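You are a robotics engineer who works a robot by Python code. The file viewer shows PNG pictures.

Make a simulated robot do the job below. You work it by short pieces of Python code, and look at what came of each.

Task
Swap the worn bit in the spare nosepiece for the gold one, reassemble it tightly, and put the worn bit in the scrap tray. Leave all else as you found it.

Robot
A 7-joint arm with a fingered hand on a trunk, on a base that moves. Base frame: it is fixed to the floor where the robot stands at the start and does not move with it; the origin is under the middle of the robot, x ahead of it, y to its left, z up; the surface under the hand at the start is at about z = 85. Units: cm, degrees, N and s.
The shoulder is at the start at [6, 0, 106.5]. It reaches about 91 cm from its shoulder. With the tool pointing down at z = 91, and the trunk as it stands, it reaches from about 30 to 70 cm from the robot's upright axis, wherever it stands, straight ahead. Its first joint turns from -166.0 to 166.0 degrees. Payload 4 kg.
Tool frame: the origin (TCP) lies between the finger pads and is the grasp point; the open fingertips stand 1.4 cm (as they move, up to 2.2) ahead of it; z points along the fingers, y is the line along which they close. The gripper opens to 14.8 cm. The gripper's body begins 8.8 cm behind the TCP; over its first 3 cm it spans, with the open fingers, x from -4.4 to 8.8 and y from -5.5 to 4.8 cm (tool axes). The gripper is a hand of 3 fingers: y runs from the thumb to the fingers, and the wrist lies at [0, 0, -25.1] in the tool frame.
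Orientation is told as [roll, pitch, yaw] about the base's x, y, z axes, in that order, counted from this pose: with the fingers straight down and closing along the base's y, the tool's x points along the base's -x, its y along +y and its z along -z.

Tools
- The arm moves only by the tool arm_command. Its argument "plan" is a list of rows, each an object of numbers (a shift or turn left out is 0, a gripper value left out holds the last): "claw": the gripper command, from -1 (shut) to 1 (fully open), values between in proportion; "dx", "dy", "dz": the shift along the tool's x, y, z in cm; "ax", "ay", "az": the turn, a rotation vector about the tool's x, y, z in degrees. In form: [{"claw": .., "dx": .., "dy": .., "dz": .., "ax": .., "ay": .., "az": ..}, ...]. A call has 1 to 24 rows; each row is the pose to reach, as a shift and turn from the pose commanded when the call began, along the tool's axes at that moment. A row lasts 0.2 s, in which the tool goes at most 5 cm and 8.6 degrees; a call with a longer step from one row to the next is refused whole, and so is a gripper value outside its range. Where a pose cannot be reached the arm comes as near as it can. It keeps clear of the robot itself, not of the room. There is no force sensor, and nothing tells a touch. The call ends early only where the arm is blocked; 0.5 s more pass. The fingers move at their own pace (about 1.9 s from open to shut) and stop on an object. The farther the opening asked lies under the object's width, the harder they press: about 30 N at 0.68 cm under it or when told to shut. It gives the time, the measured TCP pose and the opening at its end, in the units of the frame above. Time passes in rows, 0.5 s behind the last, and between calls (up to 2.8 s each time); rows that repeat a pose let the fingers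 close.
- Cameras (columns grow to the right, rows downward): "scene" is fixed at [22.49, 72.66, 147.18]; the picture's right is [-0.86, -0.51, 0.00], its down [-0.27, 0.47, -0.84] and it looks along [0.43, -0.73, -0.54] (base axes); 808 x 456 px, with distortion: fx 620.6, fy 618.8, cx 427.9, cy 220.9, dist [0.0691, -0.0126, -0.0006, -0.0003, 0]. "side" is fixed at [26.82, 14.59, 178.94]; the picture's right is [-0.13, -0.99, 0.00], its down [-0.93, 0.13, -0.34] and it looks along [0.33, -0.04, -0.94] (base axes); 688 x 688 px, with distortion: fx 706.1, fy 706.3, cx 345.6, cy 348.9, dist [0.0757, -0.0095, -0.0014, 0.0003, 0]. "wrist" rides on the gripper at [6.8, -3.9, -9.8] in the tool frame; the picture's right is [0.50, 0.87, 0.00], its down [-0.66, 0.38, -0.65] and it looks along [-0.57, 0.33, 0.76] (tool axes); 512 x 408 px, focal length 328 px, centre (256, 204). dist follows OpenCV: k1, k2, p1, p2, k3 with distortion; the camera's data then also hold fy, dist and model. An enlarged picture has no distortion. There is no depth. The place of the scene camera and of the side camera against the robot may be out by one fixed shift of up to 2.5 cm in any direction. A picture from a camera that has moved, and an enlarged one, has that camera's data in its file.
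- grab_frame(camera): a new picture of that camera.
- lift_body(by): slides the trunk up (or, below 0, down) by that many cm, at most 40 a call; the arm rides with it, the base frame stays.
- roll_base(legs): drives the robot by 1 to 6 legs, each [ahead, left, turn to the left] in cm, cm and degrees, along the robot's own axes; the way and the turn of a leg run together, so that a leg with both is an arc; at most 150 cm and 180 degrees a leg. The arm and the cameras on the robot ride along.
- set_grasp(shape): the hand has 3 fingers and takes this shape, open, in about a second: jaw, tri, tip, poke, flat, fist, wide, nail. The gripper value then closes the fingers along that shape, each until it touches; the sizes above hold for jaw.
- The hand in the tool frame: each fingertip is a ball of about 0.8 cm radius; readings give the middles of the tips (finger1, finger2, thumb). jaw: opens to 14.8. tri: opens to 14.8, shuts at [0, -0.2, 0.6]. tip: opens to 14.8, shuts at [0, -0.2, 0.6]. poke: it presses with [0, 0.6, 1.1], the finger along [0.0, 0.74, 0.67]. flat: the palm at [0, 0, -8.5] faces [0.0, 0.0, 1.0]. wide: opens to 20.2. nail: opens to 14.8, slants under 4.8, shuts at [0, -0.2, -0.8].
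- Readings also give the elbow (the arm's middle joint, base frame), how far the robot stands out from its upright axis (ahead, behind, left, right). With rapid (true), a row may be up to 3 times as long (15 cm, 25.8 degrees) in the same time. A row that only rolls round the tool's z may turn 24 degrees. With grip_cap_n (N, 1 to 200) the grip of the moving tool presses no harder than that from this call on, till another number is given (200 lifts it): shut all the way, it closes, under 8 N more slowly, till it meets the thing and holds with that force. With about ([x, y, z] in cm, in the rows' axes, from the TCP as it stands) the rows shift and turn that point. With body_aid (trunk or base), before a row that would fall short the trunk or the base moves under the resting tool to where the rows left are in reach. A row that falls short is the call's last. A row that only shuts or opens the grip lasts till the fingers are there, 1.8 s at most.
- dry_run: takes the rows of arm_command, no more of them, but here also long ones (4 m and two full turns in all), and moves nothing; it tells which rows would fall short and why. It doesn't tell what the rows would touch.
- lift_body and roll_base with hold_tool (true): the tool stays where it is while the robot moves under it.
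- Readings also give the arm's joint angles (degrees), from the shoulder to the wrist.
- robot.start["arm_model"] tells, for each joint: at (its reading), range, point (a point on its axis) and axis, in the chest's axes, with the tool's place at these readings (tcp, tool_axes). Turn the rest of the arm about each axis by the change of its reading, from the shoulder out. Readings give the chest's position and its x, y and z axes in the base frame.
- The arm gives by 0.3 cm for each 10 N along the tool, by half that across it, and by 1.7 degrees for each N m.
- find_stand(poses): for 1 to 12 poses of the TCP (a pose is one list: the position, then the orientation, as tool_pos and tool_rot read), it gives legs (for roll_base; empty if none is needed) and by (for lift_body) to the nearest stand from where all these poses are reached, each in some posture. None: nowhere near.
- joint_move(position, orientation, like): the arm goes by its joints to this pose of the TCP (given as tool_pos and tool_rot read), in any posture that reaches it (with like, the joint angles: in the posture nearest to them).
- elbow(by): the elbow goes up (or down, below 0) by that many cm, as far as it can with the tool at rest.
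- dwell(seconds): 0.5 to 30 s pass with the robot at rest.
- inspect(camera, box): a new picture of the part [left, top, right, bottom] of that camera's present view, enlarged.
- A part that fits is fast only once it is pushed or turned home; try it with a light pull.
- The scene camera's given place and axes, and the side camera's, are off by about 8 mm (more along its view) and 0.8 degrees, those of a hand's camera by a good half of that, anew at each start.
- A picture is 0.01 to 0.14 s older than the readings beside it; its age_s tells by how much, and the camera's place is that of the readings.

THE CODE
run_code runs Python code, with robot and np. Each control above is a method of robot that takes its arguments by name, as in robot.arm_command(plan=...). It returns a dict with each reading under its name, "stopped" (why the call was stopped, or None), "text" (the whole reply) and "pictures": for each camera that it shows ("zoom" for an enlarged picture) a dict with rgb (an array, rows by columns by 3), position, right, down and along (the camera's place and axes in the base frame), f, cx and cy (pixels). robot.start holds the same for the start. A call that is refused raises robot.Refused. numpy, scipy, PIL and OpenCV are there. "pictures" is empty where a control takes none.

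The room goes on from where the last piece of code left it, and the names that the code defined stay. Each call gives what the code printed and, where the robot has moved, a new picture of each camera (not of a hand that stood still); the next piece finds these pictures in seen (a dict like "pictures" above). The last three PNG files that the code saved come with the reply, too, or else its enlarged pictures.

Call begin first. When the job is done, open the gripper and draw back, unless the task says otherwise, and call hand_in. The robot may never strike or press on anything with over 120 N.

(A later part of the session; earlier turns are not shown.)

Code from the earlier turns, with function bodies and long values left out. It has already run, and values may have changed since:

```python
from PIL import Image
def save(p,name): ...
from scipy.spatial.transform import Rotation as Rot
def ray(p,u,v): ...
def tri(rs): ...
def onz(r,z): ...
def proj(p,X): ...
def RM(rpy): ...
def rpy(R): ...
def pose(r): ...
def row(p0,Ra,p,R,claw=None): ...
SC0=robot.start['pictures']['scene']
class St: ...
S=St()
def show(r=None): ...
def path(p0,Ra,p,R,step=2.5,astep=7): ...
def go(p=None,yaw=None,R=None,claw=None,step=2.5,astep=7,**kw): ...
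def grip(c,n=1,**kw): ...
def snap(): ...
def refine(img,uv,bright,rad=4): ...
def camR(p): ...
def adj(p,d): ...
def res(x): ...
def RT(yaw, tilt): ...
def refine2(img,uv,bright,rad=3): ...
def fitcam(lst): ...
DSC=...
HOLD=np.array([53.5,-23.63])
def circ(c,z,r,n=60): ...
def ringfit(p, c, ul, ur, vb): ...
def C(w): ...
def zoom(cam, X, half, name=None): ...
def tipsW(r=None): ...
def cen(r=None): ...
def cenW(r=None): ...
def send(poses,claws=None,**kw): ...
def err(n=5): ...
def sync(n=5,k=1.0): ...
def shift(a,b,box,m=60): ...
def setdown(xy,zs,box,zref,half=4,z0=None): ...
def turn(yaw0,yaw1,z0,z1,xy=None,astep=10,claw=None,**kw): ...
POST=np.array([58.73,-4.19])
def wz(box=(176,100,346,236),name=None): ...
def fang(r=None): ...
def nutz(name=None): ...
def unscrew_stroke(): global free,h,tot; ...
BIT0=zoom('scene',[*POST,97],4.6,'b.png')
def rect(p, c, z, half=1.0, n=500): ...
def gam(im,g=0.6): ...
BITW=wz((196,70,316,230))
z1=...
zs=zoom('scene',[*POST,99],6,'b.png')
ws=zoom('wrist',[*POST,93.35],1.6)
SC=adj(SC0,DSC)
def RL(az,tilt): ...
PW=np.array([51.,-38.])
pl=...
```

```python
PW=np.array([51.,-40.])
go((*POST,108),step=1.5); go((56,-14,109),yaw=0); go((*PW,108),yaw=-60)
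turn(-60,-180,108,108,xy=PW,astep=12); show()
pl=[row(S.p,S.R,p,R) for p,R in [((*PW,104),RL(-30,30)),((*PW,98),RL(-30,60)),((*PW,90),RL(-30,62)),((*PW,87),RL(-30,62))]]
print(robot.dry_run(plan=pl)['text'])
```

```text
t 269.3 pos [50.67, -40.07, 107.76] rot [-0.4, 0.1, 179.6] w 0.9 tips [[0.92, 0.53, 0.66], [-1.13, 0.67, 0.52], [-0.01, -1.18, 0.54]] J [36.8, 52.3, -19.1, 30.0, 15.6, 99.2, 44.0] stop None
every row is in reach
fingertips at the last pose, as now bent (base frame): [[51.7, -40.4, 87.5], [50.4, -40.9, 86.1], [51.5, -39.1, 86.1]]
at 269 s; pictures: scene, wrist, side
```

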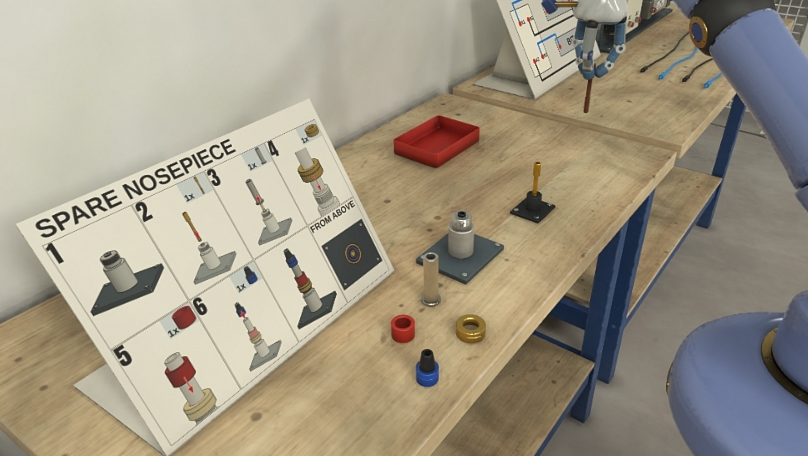

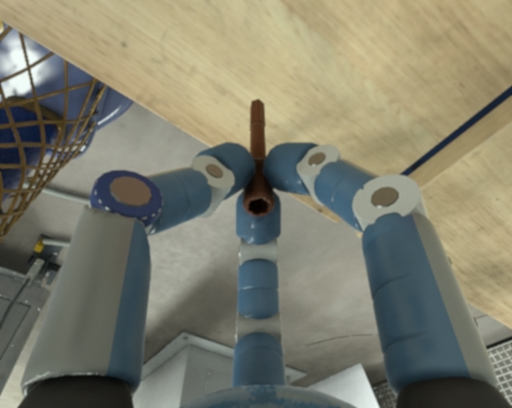

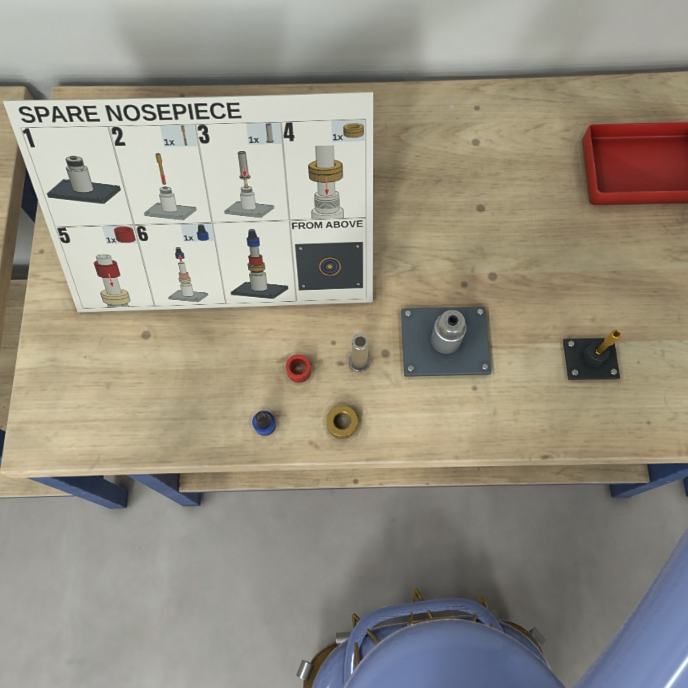

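```python
go((*PW,104),R=RL(-30,30),astep=6); go((*PW,98),R=RL(-30,62),astep=6); show()
go((*PW,90),step=1.2); show()
za=zoom('scene',[*(PW+[1,0]),90],10,'a.png')
```

```text
t 272.8 pos [50.84, -39.88, 98.14] rot [43.1, 49.9, -159.7] w 0.77 tips [[0.92, 0.53, 0.66], [-1.05, 0.61, 0.57], [-0.01, -1.05, 0.67]] J [103.9, 56.8, 74.0, 121.4, 31.1, -32.4, -19.5] stop None
t 274.7 pos [50.81, -39.81, 89.97] rot [43.1, 50.0, -159.6] w 0.79 tips [[0.92, 0.53, 0.66], [-1.05, 0.61, 0.57], [-0.01, -1.05, 0.67]] J [101.3, 70.1, 68.4, 121.1, 17.9, -38.9, -18.7] stop None
at 275 s; pictures: scene, wrist, side, a.png
```

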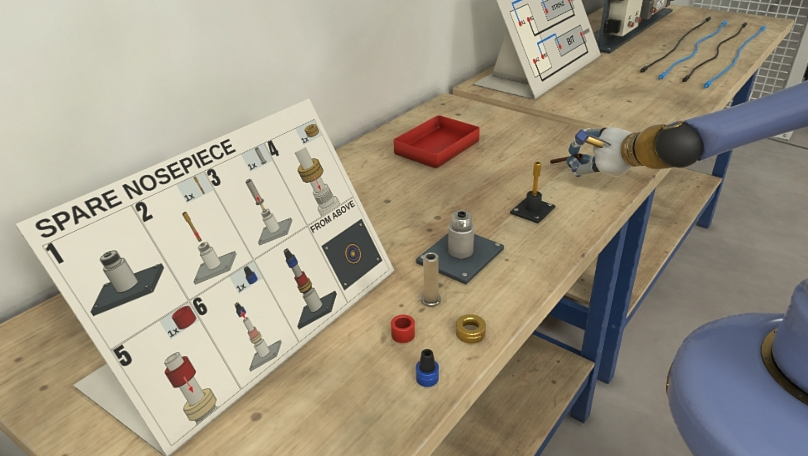

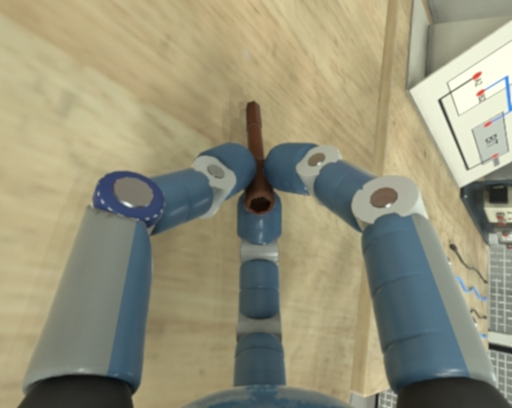

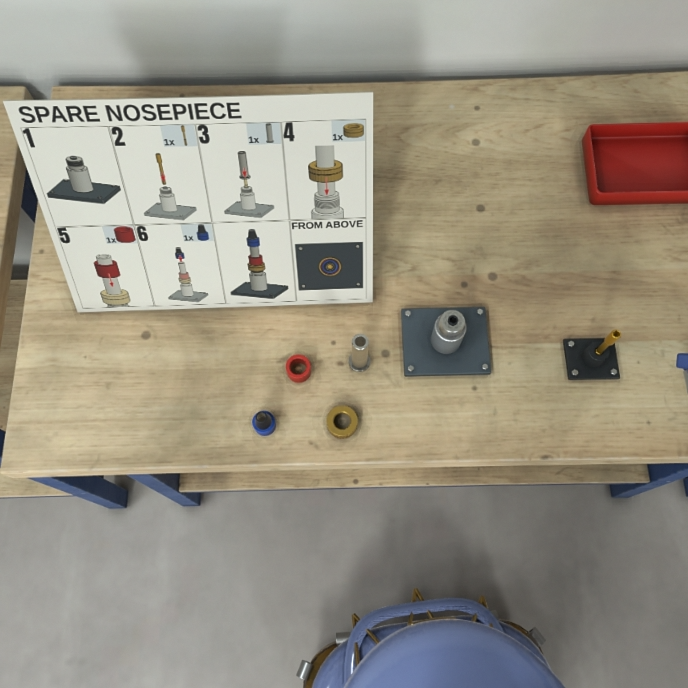

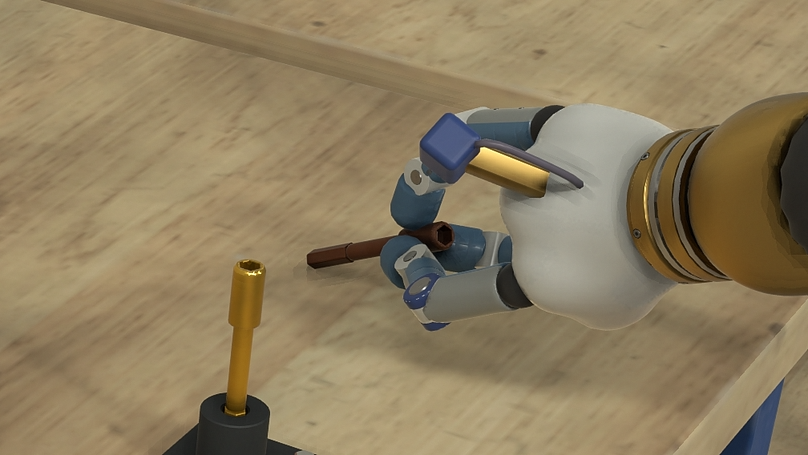

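```python
print(S.r['elbow'],S.r['stands out'])
d=np.array([np.cos(np.radians(-30)),np.sin(np.radians(-30))])
grip(-1,1,grip_cap_n=5)
go((*(PW-0.4*d),88.5),step=0.3); show(); zoom('scene',[*(PW+[1,0]),88],7,'a.png')
go((*(PW-0.7*d),87.2),step=0.3); show(); zoom('scene',[*(PW+[1,0]),88],7,'b.png')
```

```text
[2.68, -32.27, 116.51] [53.0, 28.5, 32.6, 42.7]
t 277.1 pos [50.61, -39.68, 88.24] rot [43.1, 50.0, -159.6] w 0.93 tips [[0.9, 0.63, 0.64], [-1.2, 0.6, 0.6], [0.06, -1.23, 0.56]] J [101.8, 73.2, 67.7, 121.4, 15.5, -40.1, -19.5] stop None
t 278.6 pos [50.06, -39.64, 86.99] rot [43.1, 50.0, -159.6] w 0.93 tips [[0.89, 0.62, 0.52], [-1.07, 0.64, 0.63], [0.06, -1.23, 0.56]] J [102.1, 74.9, 66.8, 121.7, 13.3, -40.8, -19.2] stop None
at 279 s; pictures: scene, wrist, side, a.png, b.png
```

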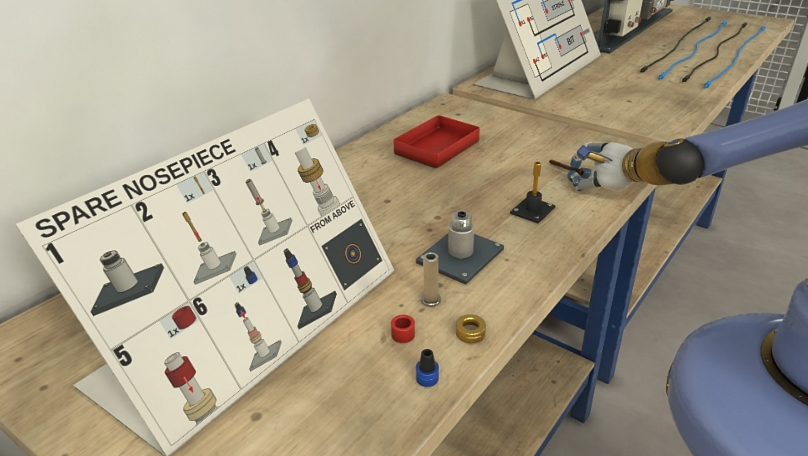

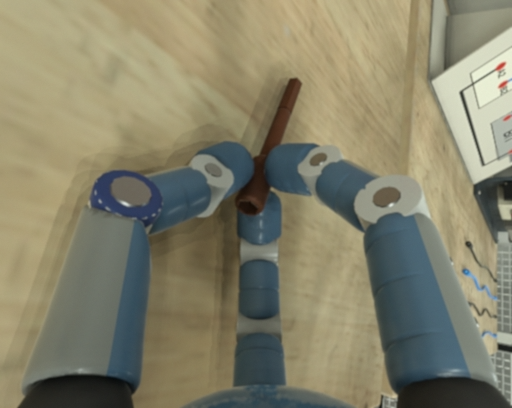

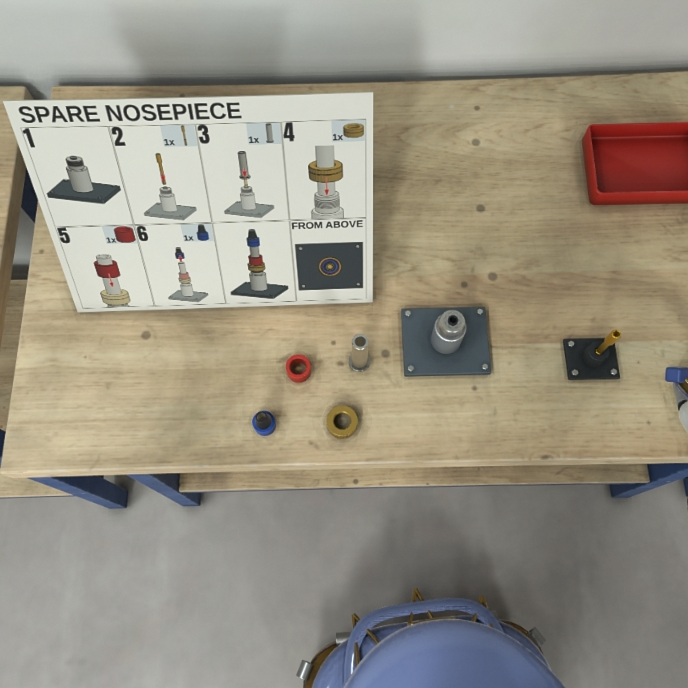

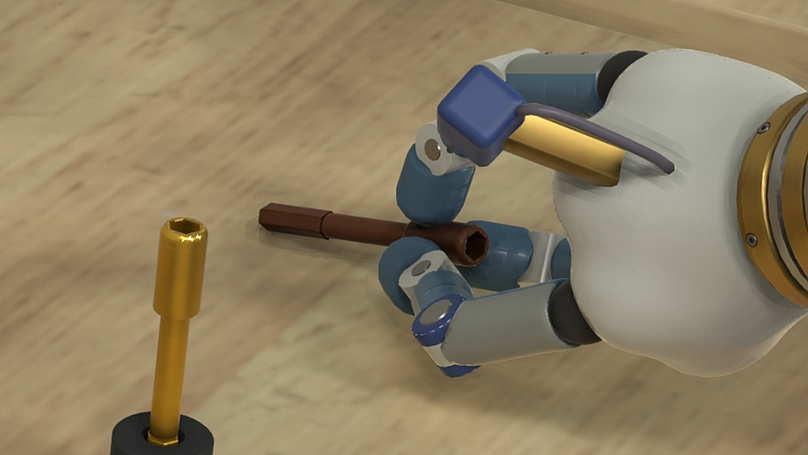

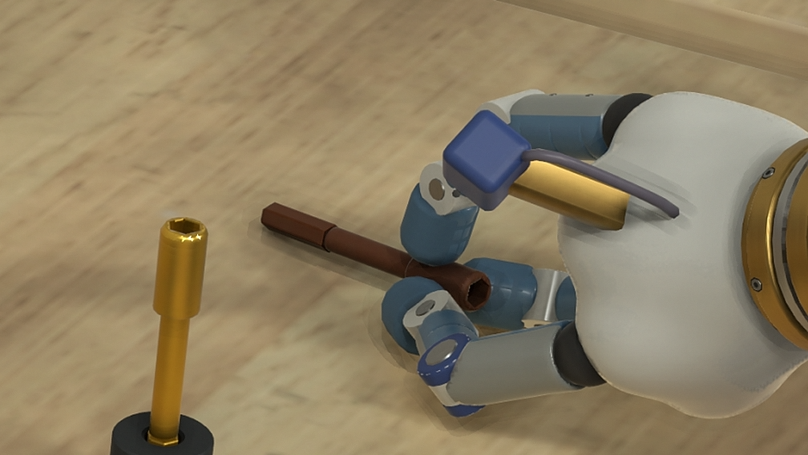

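```python
p=S.p.copy()
send([(p+[0,0,0.05*k],S.R) for k in range(1,7)],[C(w) for w in (1.3,1.5,1.8,2.1,2.4,2.6)]); show()
robot.dwell(seconds=1)
zoom('scene',[*(PW+[1,0]),88],7,'a.png')
go(S.p+np.array([*(-1.5*d),2.5]),step=0.6); go((*PW,98),step=2); 
zoom('scene',[*(PW+[1,0]),88],7,'b.png'); show()
```

```text
t 280.5 pos [50.13, -39.68, 87.35] rot [43.0, 49.9, -159.6] w 2.58 tips [[1.71, 1.1, 0.48], [-1.82, 0.99, 0.54], [-0.01, -2.18, 0.54]] J [102.1, 74.4, 66.9, 121.6, 13.8, -40.5, -19.2] stop None
t 284.2 pos [50.83, -40.05, 97.77] rot [43.0, 49.9, -159.7] w 2.66 tips [[1.8, 1.09, 0.58], [-1.82, 0.99, 0.54], [-0.01, -2.18, 0.54]] J [104.0, 57.4, 74.2, 121.2, 31.4, -32.5, -20.3] stop None
at 284 s; pictures: scene, wrist, side, a.png, b.png
```

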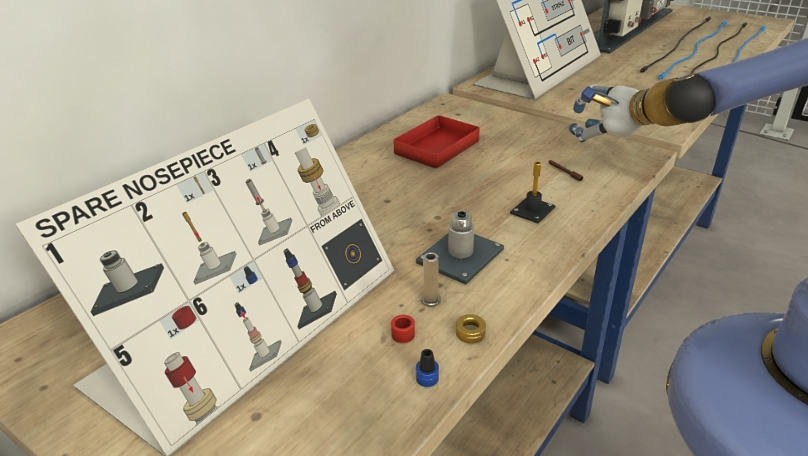

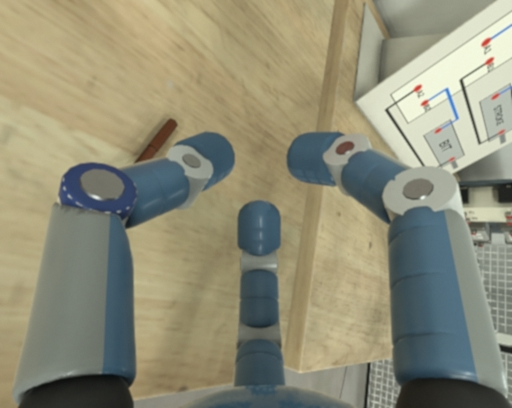

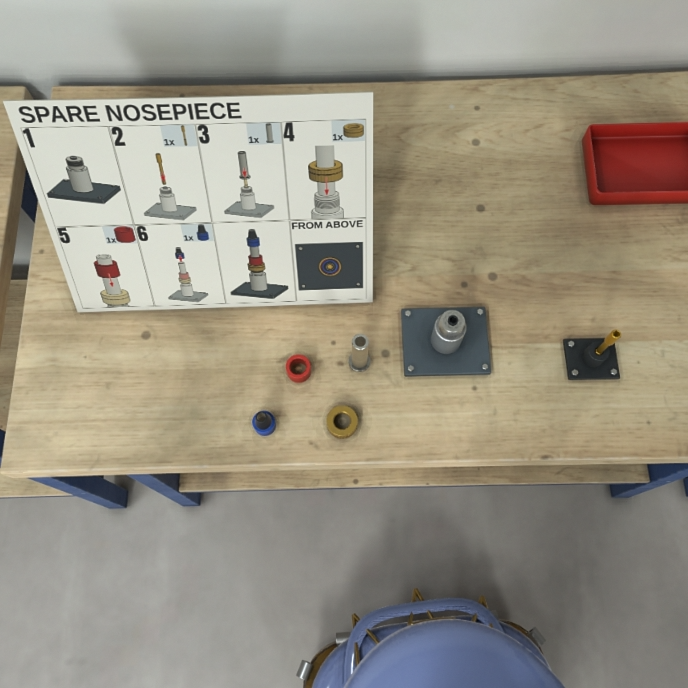

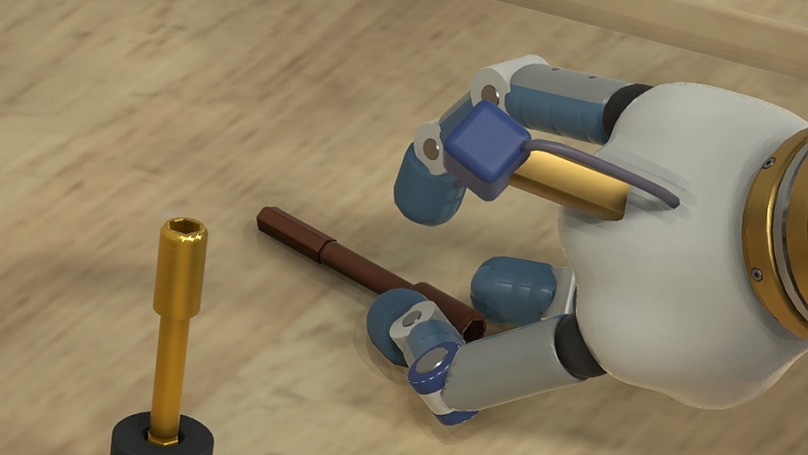

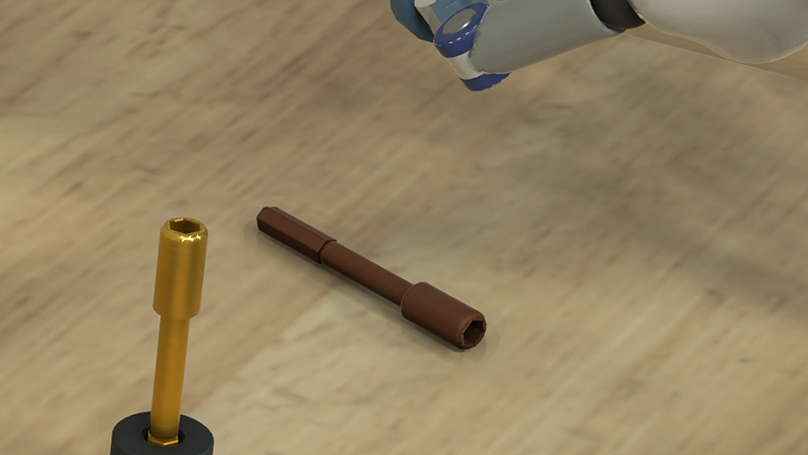

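```python
go((*PW,104),R=RL(-30,30),astep=6); go((50,-36,108),yaw=-180,astep=6); show()
go((50,-28,107),yaw=-140); turn(-140,30,107,107,xy=np.array([50.,-28]),astep=12); show()
S.pairs=[]
go((*HOLD,104),claw=C(3.5)); show()
```

```text
t 287.3 pos [49.85, -35.96, 107.81] rot [-0.2, 0.3, -179.9] w 2.69 tips [[1.8, 1.09, 0.58], [-1.82, 0.99, 0.54], [-0.01, -2.18, 0.54]] J [64.9, 51.2, 65.0, 51.8, 134.9, -97.2, -109.1] stop None
NOTE ['out of reach, approached as far as the arm can: row 5 (row 5: joint 6, 7 at its end (1 is at the shoulder); short by 0.1 cm and 6.0 degrees)']
t 290.2 pos [49.87, -27.96, 106.81] rot [0.0, 0.3, -89.4] w 2.69 tips [[1.8, 1.09, 0.58], [-1.82, 0.99, 0.54], [-0.01, -2.18, 0.54]] J [69.0, 73.4, 111.6, 71.8, 100.5, -115.1, -172.4] stop None
Traceback (most recent call last):
  File "code47", line 3, in <module>
    go((50,-28,107),yaw=-140); turn(-140,30,107,107,xy=np.array([50.,-28]),astep=12); show()
                               ~~~~^^^^^^^^^^^^^^^^^^^^^^^^^^^^^^^^^^^^^^^^^^^^^^^^^
  File "code25", line 6, in turn
    return send(ps,None if claw is None else [claw]*n,**kw)
  File "code16", line 5, in send
    r=_send(poses,claws,**kw); S.pairs.append((S.p.copy(),S.R.copy(),*pose(r))); return r
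  File "code13", line 14, in send
    S.p,S.R=pose(r); show(); raise RuntimeError('stopped: %s'%r['stopped'])
                             ^^^^^^^^^^^^^^^^^^^^^^^^^^^^^^^^^^^^^^^^^^^^^^
RuntimeError: stopped: None
at 290 s; pictures: scene, wrist, side
```

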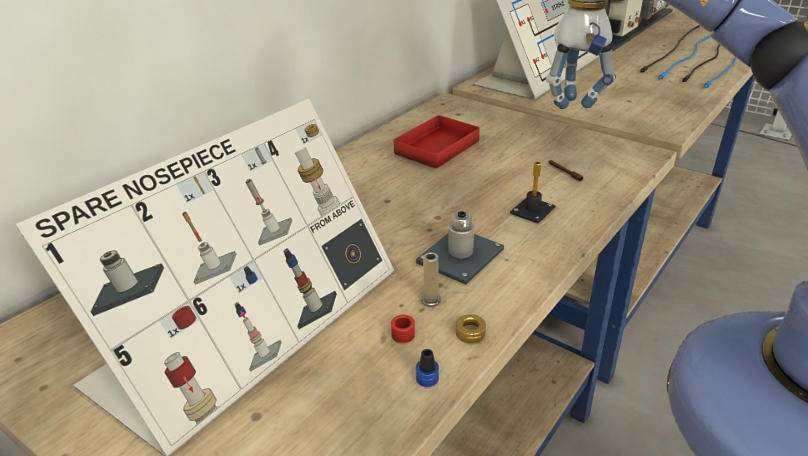

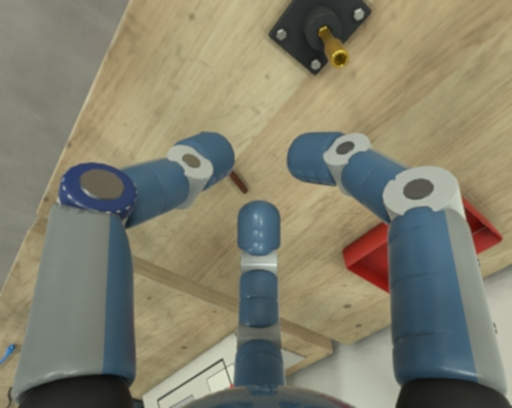

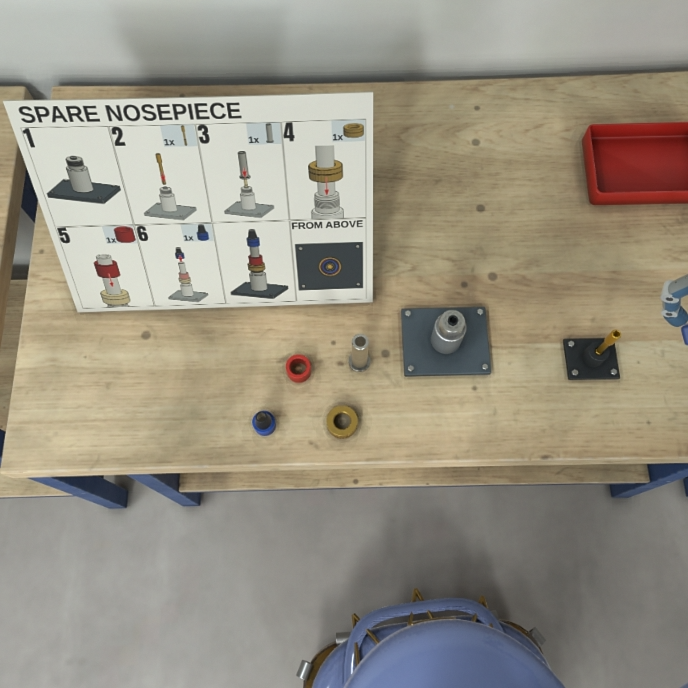

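```python
go((46,-28,107),yaw=-120); go((44,-28,114),yaw=-150); show()
try:
    r=robot.joint_move(position=[45,-25,115],orientation=[0,0,-30],like=[32,20,5,80,-3,80,-88]); S.r=r; print(r['text'])
    S.p=np.array([45.,-25,115]); S.R=RM([0,0,-30])
except robot.Refused as e: print(e)
```

```text
t 293.2 pos [43.82, -27.94, 114.08] rot [0.4, -0.1, -149.9] w 2.69 tips [[1.8, 1.09, 0.58], [-1.82, 0.99, 0.54], [-0.01, -2.18, 0.54]] J [81.7, 49.7, 96.1, 73.8, 128.0, -105.0, -120.6] stop None
it found no way there; nothing moved
at 293 s; pictures: scene, wrist, side
```

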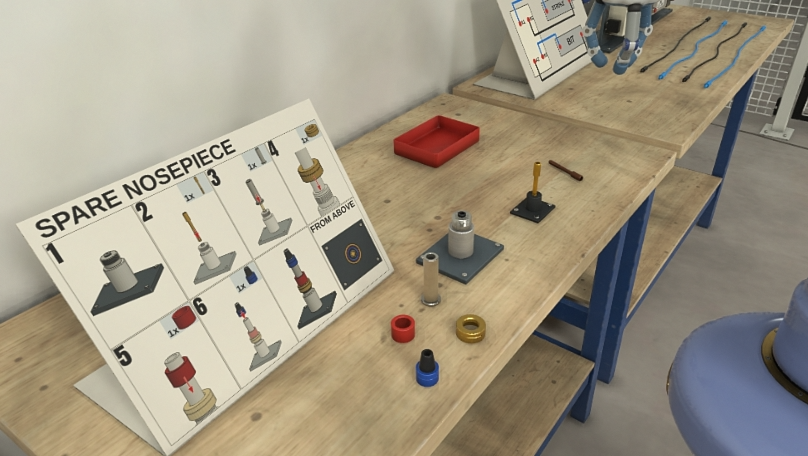

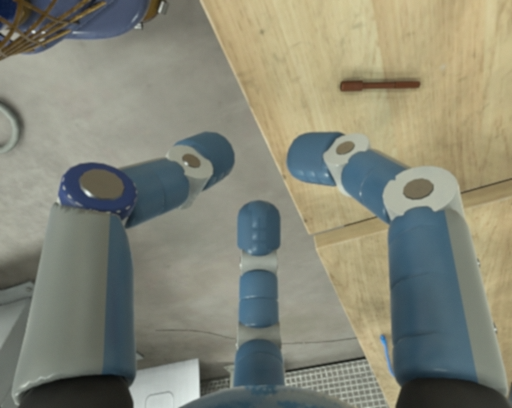

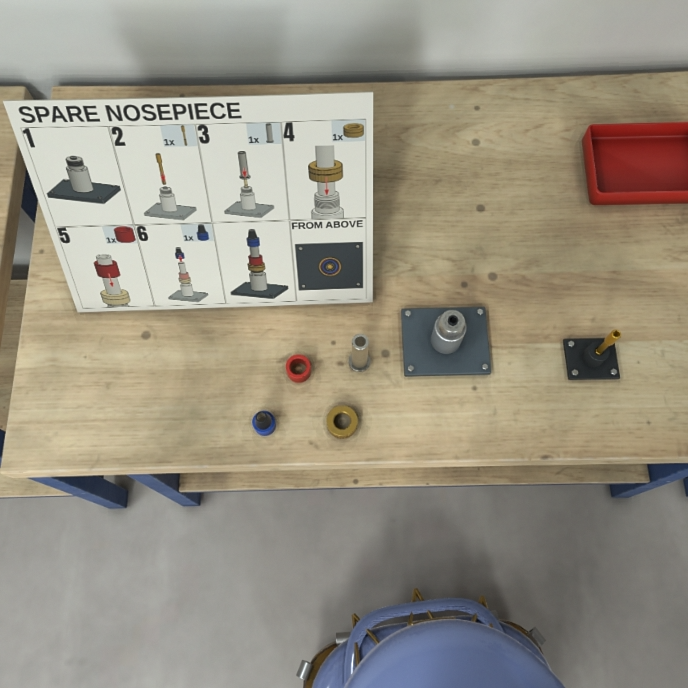

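```python
AM=robot.start['arm_model']
def fk(q,r=None):
    r=r or S.r
    Rr=np.eye(3);t=np.zeros(3); pts=[]
    for i in range(7):
        a=np.array(AM['axis'][i]);a/=np.linalg.norm(a);pt=np.array(AM['point'][i]); pts.append(Rr@pt+t)
        Ri=Rot.from_rotvec(a*np.radians(q[i]-AM['at'][i])).as_matrix()
        t=t+Rr@(pt-Ri@pt); Rr=Rr@Ri
    c=np.array(r['chest position'])
    Rt=Rot.from_matrix(Rr@np.array(AM['tool_axes']).T).as_matrix()
    return Rr@np.array(AM['tcp'])+t+c, Rt, np.array(pts)+c
q0=np.array(S.r['joint angles']); print(fk(q0)[0],rpy(fk(q0)[1]))
WP=[q0,[65,25,60,90,110,-65,-110],[50,10,35,105,80,-25,-100],[40,5,20,110,40,10,-90],[35,10,10,100,10,50,-88],[32,20,5,80,-3,80,-88]]
for a,b in zip(WP[:-1],WP[1:]):
    for s in (0.5,1):
        q=np.array(a)*(1-s)+np.array(b)*s; p,R,pts=fk(q); print(q,p,R[:,2],'elbow',pts[3],'wrist',pts[5])
```

```text
[ 43.9  -27.86 114.1 ] [   0.21   -0.16 -149.91]
[  73.35   37.35   78.05   81.9   119.    -85.   -115.3 ] [ 50.21 -30.32 112.67] [ 0.09 -0.41 -0.91] elbow [ 15.46 -19.14 132.87] wrist [ 47.89 -20.01 135.4 ]
[  65.   25.   60.   90.  110.  -65. -110.] [ 54.18 -33.11 115.68] [ 0.25 -0.69 -0.68] elbow [ 15.59 -13.08 136.3 ] wrist [ 47.81 -15.91 132.77]
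[  57.5   17.5   47.5   97.5   95.   -45.  -105. ] [ 59.19 -32.19 119.63] [ 0.51 -0.74 -0.44] elbow [ 14.98  -9.1  137.93] wrist [ 46.38 -13.73 130.74]
[  50   10   35  105   80  -25 -100] [ 61.82 -27.83 121.57] [ 0.73 -0.6  -0.33] elbow [ 13.26  -5.42 139.2 ] wrist [ 43.55 -12.78 129.84]
[ 45.    7.5  27.5 107.5  60.   -7.5 -95. ] [ 63.84 -22.35 120.79] [ 0.86 -0.37 -0.35] elbow [ 12.58  -4.21 139.52] wrist [ 42.29 -13.06 129.62]
[ 40   5  20 110  40  10 -90] [ 61.67 -17.68 116.35] [ 0.83 -0.17 -0.53] elbow [ 11.68  -3.16 139.81] wrist [ 40.81 -13.47 129.6 ]
[ 37.5   7.5  15.  105.   25.   30.  -89. ] [ 58.72 -16.44 112.07] [ 0.67 -0.02 -0.74] elbow [ 12.84  -4.08 139.48] wrist [ 41.86 -15.85 130.62]
[ 35  10  10 100  10  50 -88] [ 52.43 -18.19 108.39] [ 0.38 -0.   -0.92] elbow [ 14.06  -4.89 139.1 ] wrist [ 42.81 -18.14 131.55]
[ 33.5  15.    7.5  90.    3.5  65.  -88. ] [ 50.34 -20.42 108.79] [ 0.2   0.   -0.98] elbow [ 16.45  -6.37 138.15] wrist [ 45.39 -20.46 133.37]
[ 32  20   5  80  -3  80 -88] [ 47.51 -23.01 109.91] [-0.01 -0.02 -1.  ] elbow [ 18.84  -7.67 136.96] wrist [ 47.73 -22.52 134.97]
at 293 s; pictures: none, as the robot has not moved
```

```python
def jm(q):
    p,R,_=fk(q); r=robot.joint_move(position=[float(v) for v in p],orientation=[float(v) for v in rpy(R)],like=[float(v) for v in q]); S.r=r; S.p,S.R=p,R; S.pairs=[]; show()
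    if r['stopped']: raise RuntimeError(r['text'])
for q in [[65,25,60,90,110,-65,-110],[50,10,35,105,80,-25,-100],[38,3,15,102,30,25,-90],[32,15,5,80,-3,85,-88]]:
    jm(q)
```

```text
t 294.7 pos [54.2, -33.04, 115.65] rot [46.0, -9.9, -150.9] w 2.69 tips [[1.8, 1.09, 0.58], [-1.82, 0.99, 0.54], [-0.01, -2.18, 0.54]] J [64.4, 25.0, 59.5, 89.5, 110.4, -65.5, -110.3] stop None
t 296.0 pos [61.88, -27.81, 121.5] rot [69.1, -22.1, -121.2] w 2.69 tips [[1.8, 1.09, 0.58], [-1.82, 0.99, 0.54], [-0.01, -2.18, 0.54]] J [50.7, 10.1, 35.9, 105.1, 79.8, -25.2, -99.9] stop None
t 297.6 pos [60.53, -17.69, 120.5] rot [40.4, -40.0, -60.2] w 2.7 tips [[1.8, 1.09, 0.58], [-1.82, 0.99, 0.54], [-0.01, -2.18, 0.54]] J [40.1, 3.0, 17.0, 102.1, 30.3, 24.9, -90.4] stop None
t 299.3 pos [45.19, -21.78, 113.71] rot [-1.6, -0.1, -28.9] w 2.7 tips [[1.8, 1.09, 0.58], [-1.82, 0.99, 0.54], [-0.01, -2.18, 0.54]] J [32.0, 15.0, 4.9, 80.1, -2.9, 84.9, -88.2] stop None
at 299 s; pictures: scene, wrist, side
```

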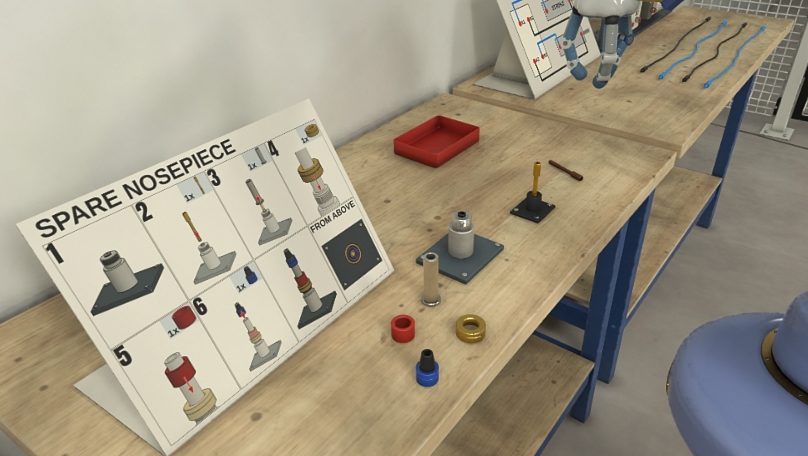

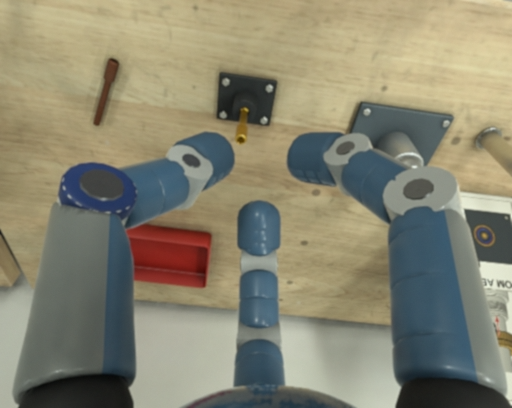

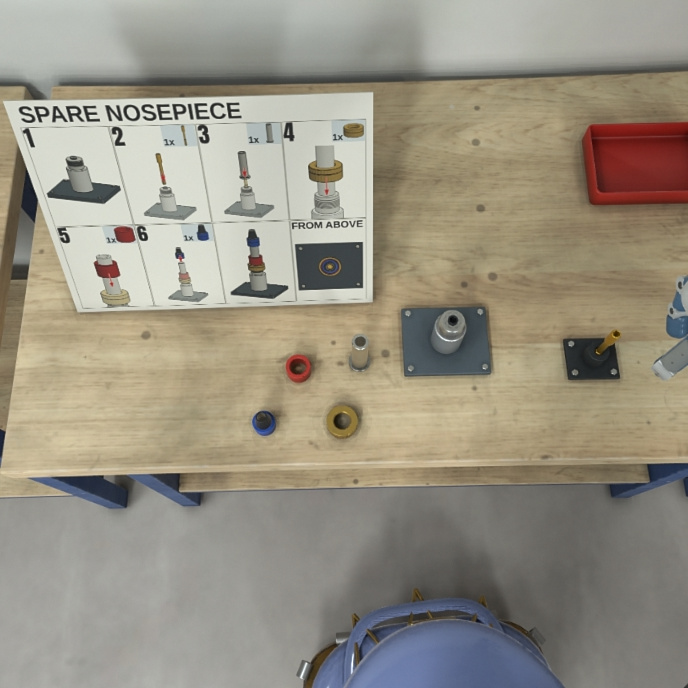

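```python
go((51,-23.5,108),yaw=0,claw=C(3.5)); go((*HOLD,104),yaw=30); show(); S.pairs=[]
for z in (102,100,98,96.5): go((*HOLD,z),step=1); show()
sync(4)
go((*HOLD,95.3),yaw=30); go((*HOLD,94.3),step=0.5); show()
wg=wz((196,70,316,230),'a.png'); save(BITW,'b.png')
GS0=zoom('scene',[*HOLD,91.5],5,'c.png')
```

```text
t 302.2 pos [53.49, -23.54, 103.91] rot [0.1, 0.0, 29.8] w 3.57 tips [[2.22, 1.3, 0.49], [-2.29, 1.23, 0.64], [0.06, -2.58, 0.62]] J [35.7, 32.3, 15.0, 72.0, -8.1, 76.8, -141.0] stop None
t 302.9 pos [53.51, -23.49, 101.91] rot [0.0, -0.1, 29.8] w 3.57 tips [[2.22, 1.3, 0.49], [-2.29, 1.23, 0.64], [0.06, -2.58, 0.62]] J [35.8, 33.0, 14.8, 74.7, -8.3, 73.5, -140.6] stop None
t 303.7 pos [53.59, -23.53, 99.77] rot [0.0, -0.1, 29.8] w 3.57 tips [[2.22, 1.3, 0.49], [-2.29, 1.23, 0.64], [0.06, -2.58, 0.62]] J [35.8, 33.7, 14.7, 77.1, -8.6, 70.3, -140.3] stop None
t 304.4 pos [53.4, -23.56, 97.85] rot [0.0, -0.1, 29.8] w 3.57 tips [[2.22, 1.3, 0.49], [-2.29, 1.23, 0.64], [0.06, -2.58, 0.62]] J [35.9, 34.6, 14.6, 79.2, -8.9, 67.4, -140.1] stop None
t 305.3 pos [53.53, -23.5, 96.54] rot [0.0, -0.1, 29.8] w 3.57 tips [[2.22, 1.3, 0.49], [-2.29, 1.23, 0.64], [0.06, -2.58, 0.62]] J [35.8, 35.5, 14.4, 80.4, -9.1, 65.4, -139.9] stop None
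sync [ 0.01  0.11 -0.11] [ 0.05 -0.09 -0.2 ]
t 306.5 pos [53.68, -23.57, 94.46] rot [0.0, 0.0, 30.2] w 3.57 tips [[2.22, 1.3, 0.49], [-2.29, 1.23, 0.64], [0.06, -2.58, 0.62]] J [35.8, 37.1, 14.3, 81.5, -9.6, 62.6, -140.1] stop None
at 307 s; pictures: scene, wrist, side, a.png, b.png, c.png
```

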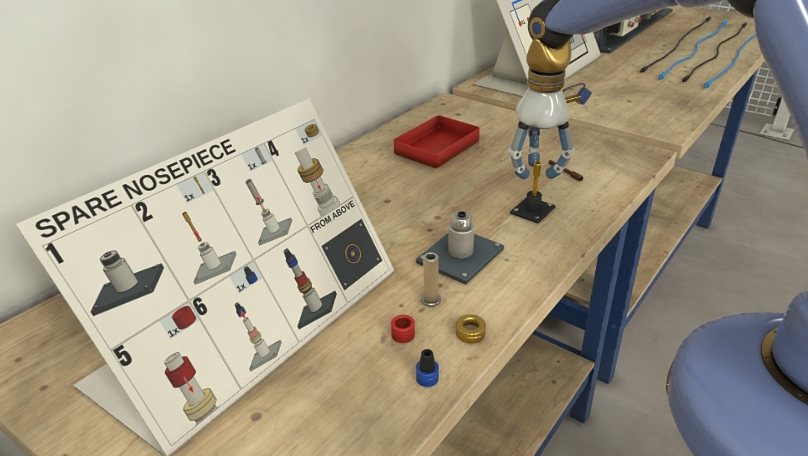

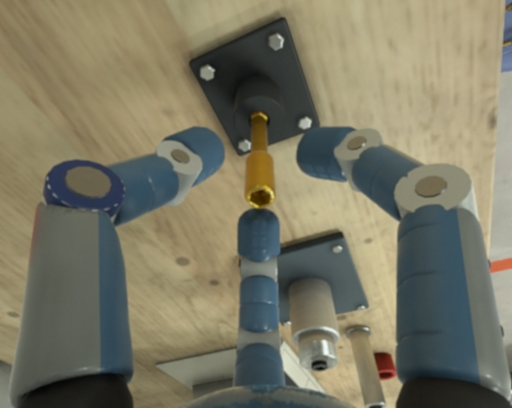

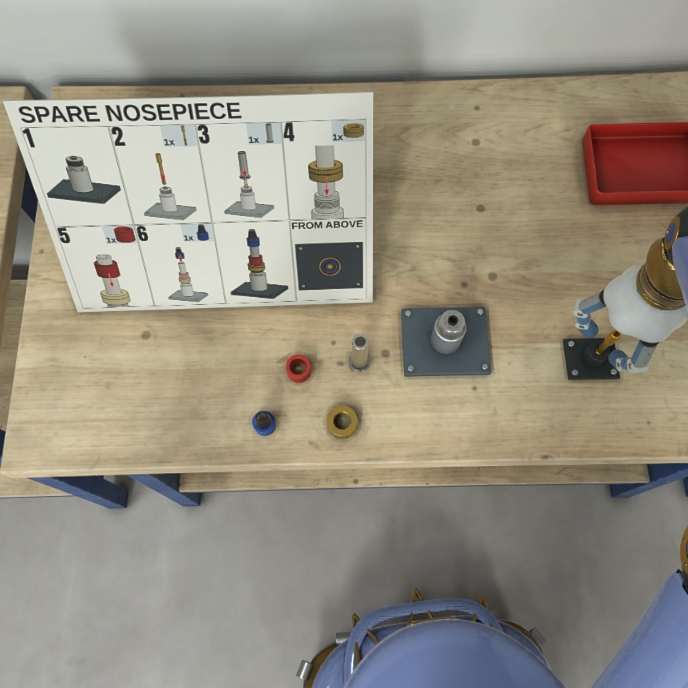

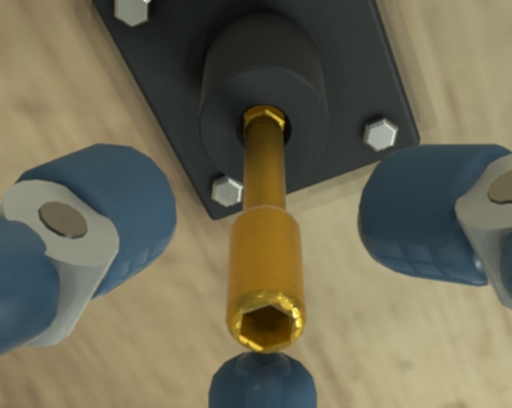

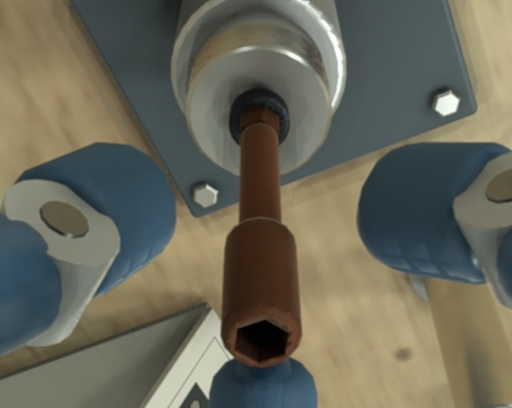

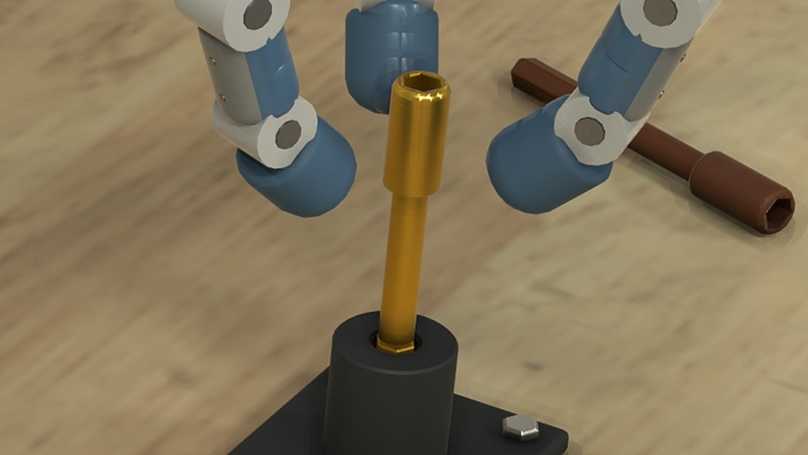

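```python
go(S.p+[-0.1,-0.17,-0.08]); show(); wg=wz((196,70,316,230),'a.png')
grip(C(2.2),2)
r=grip(-1,3,grip_cap_n=5); show(); print(cen(),cenW())
r=grip(-1,2,grip_cap_n=14); show(); print(cen(),cenW())
wg=wz((196,70,316,230),'b.png'); z1=zoom('scene',[*HOLD,91.5],5,'c.png')
print(shift(GS0,z1,(392,68,452,110)),shift(GS0,z1,(375,320,420,356)))
```

```text
t 307.2 pos [53.38, -24.0, 94.45] rot [0.0, 0.0, 30.2] w 3.57 tips [[2.22, 1.3, 0.49], [-2.29, 1.23, 0.64], [0.06, -2.58, 0.62]] J [36.2, 37.0, 14.3, 81.8, -9.6, 62.5, -140.4] stop None
t 309.6 pos [53.39, -23.99, 94.44] rot [0.0, 0.0, 30.2] w 0.97 tips [[1.14, 0.61, 0.56], [-1.12, 0.57, 0.58], [-0.06, -1.21, 0.64]] J [36.2, 37.1, 14.3, 81.7, -9.6, 62.5, -140.4] stop None
(array([0.02, 0.04, 0.59]), np.float64(1.2555987926801393)) (array([ 53.35, -23.96,  93.85]), np.float64(0.9111975853602785))
t 310.1 pos [53.4, -23.99, 94.44] rot [0.0, 0.0, 30.2] w 1.04 tips [[1.0, 0.61, 0.5], [-1.16, 0.62, 0.49], [-0.06, -0.92, 0.51]] J [36.2, 37.1, 14.3, 81.8, -9.6, 62.5, -140.4] stop None
(array([-0.08,  0.23,  0.5 ]), np.float64(1.1474963163132348)) (array([ 53.36, -23.75,  93.94]), np.float64(0.6949926326264695))
[ 7.46 -2.29  0.81] [ 4.88 -2.05  0.94]
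at 310 s; pictures: scene, wrist, side, a.png, b.png, c.png
```

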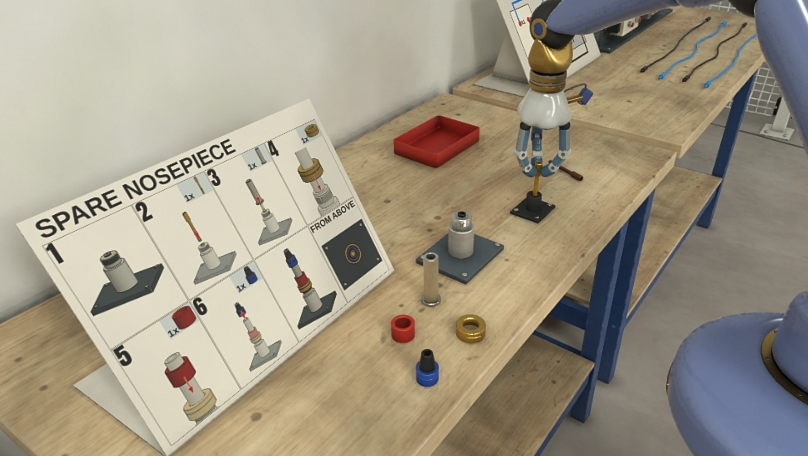

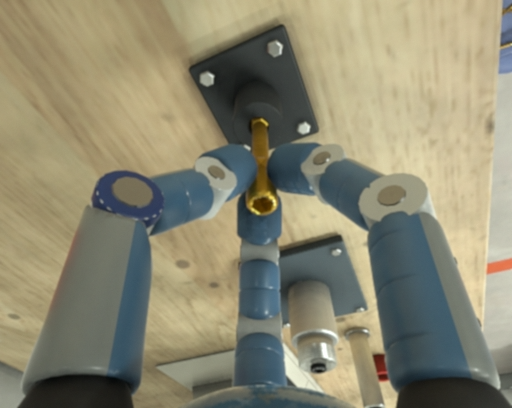

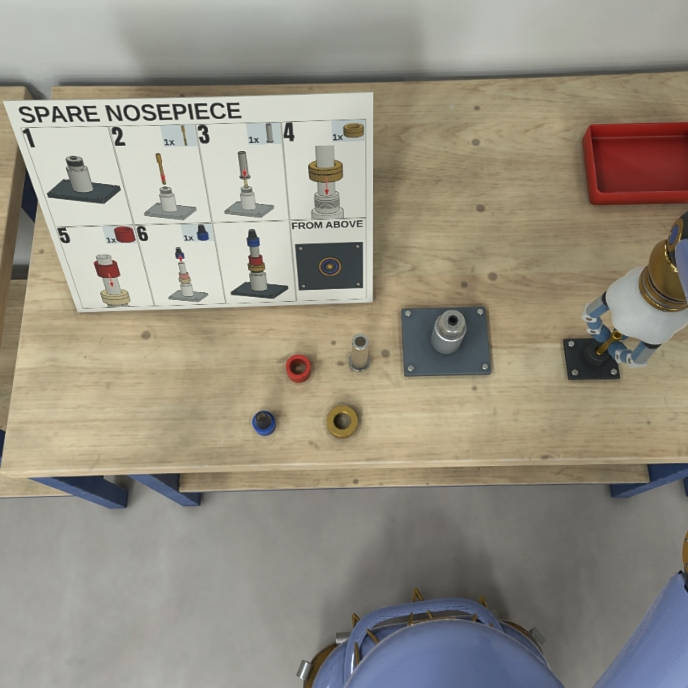

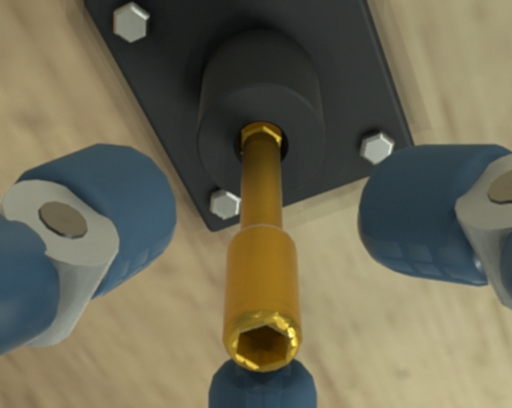

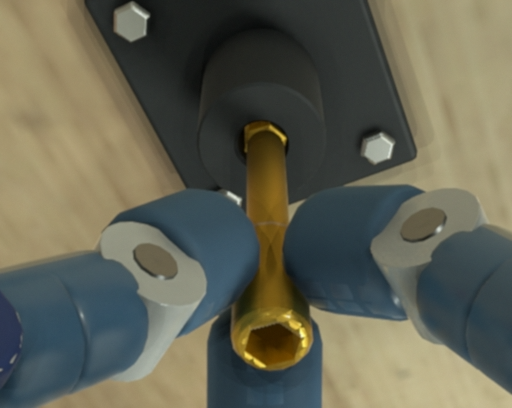

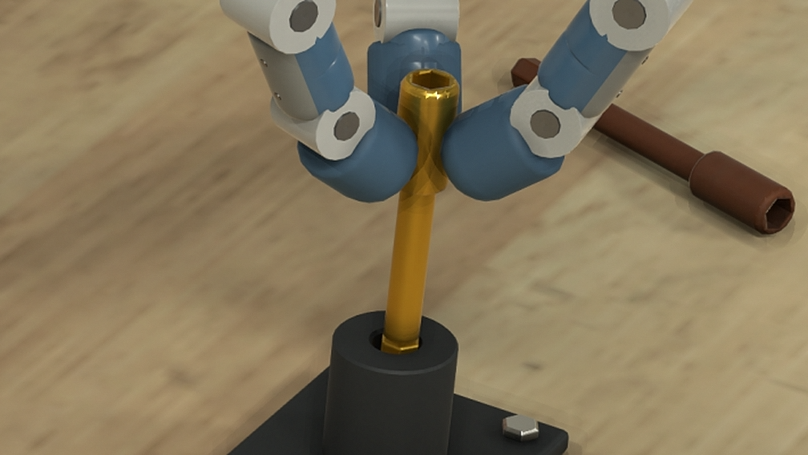

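```python
p=S.p.copy()
go(p+[0,0,1],step=0.25); go(p+[0,0,4.5],step=0.5); show(); zoom('scene',[*HOLD,93],6,'a.png')
go((p[0],p[1],105.5),step=1.2); go((*POST,105.5),step=1.5); show()
go((*POST,103.0),step=0.5); show()
zs=zoom('scene',[*POST,98.3],6,'b.png'); wg=wz((196,70,316,230),'c.png')
```

```text
t 313.0 pos [53.36, -23.77, 98.88] rot [0.0, 0.0, 30.2] w 1.03 tips [[1.0, 0.61, 0.5], [-1.1, 0.65, 0.55], [-0.06, -0.92, 0.51]] J [36.4, 34.3, 14.9, 78.1, -8.9, 68.8, -141.0] stop None
t 317.7 pos [58.63, -4.32, 105.42] rot [-0.1, 0.1, 30.2] w 1.06 tips [[1.0, 0.61, 0.5], [-1.1, 0.65, 0.55], [-0.06, -0.92, 0.51]] J [16.3, 32.0, 19.0, 70.5, -10.1, 79.2, -118.3] stop None
t 319.0 pos [58.65, -4.38, 103.04] rot [0.0, 0.0, 30.2] w 1.06 tips [[1.0, 0.61, 0.5], [-1.1, 0.65, 0.55], [-0.06, -0.92, 0.51]] J [16.6, 32.5, 18.8, 74.1, -10.3, 75.1, -118.1] stop None
at 319 s; pictures: scene, wrist, side, a.png, b.png, c.png
```

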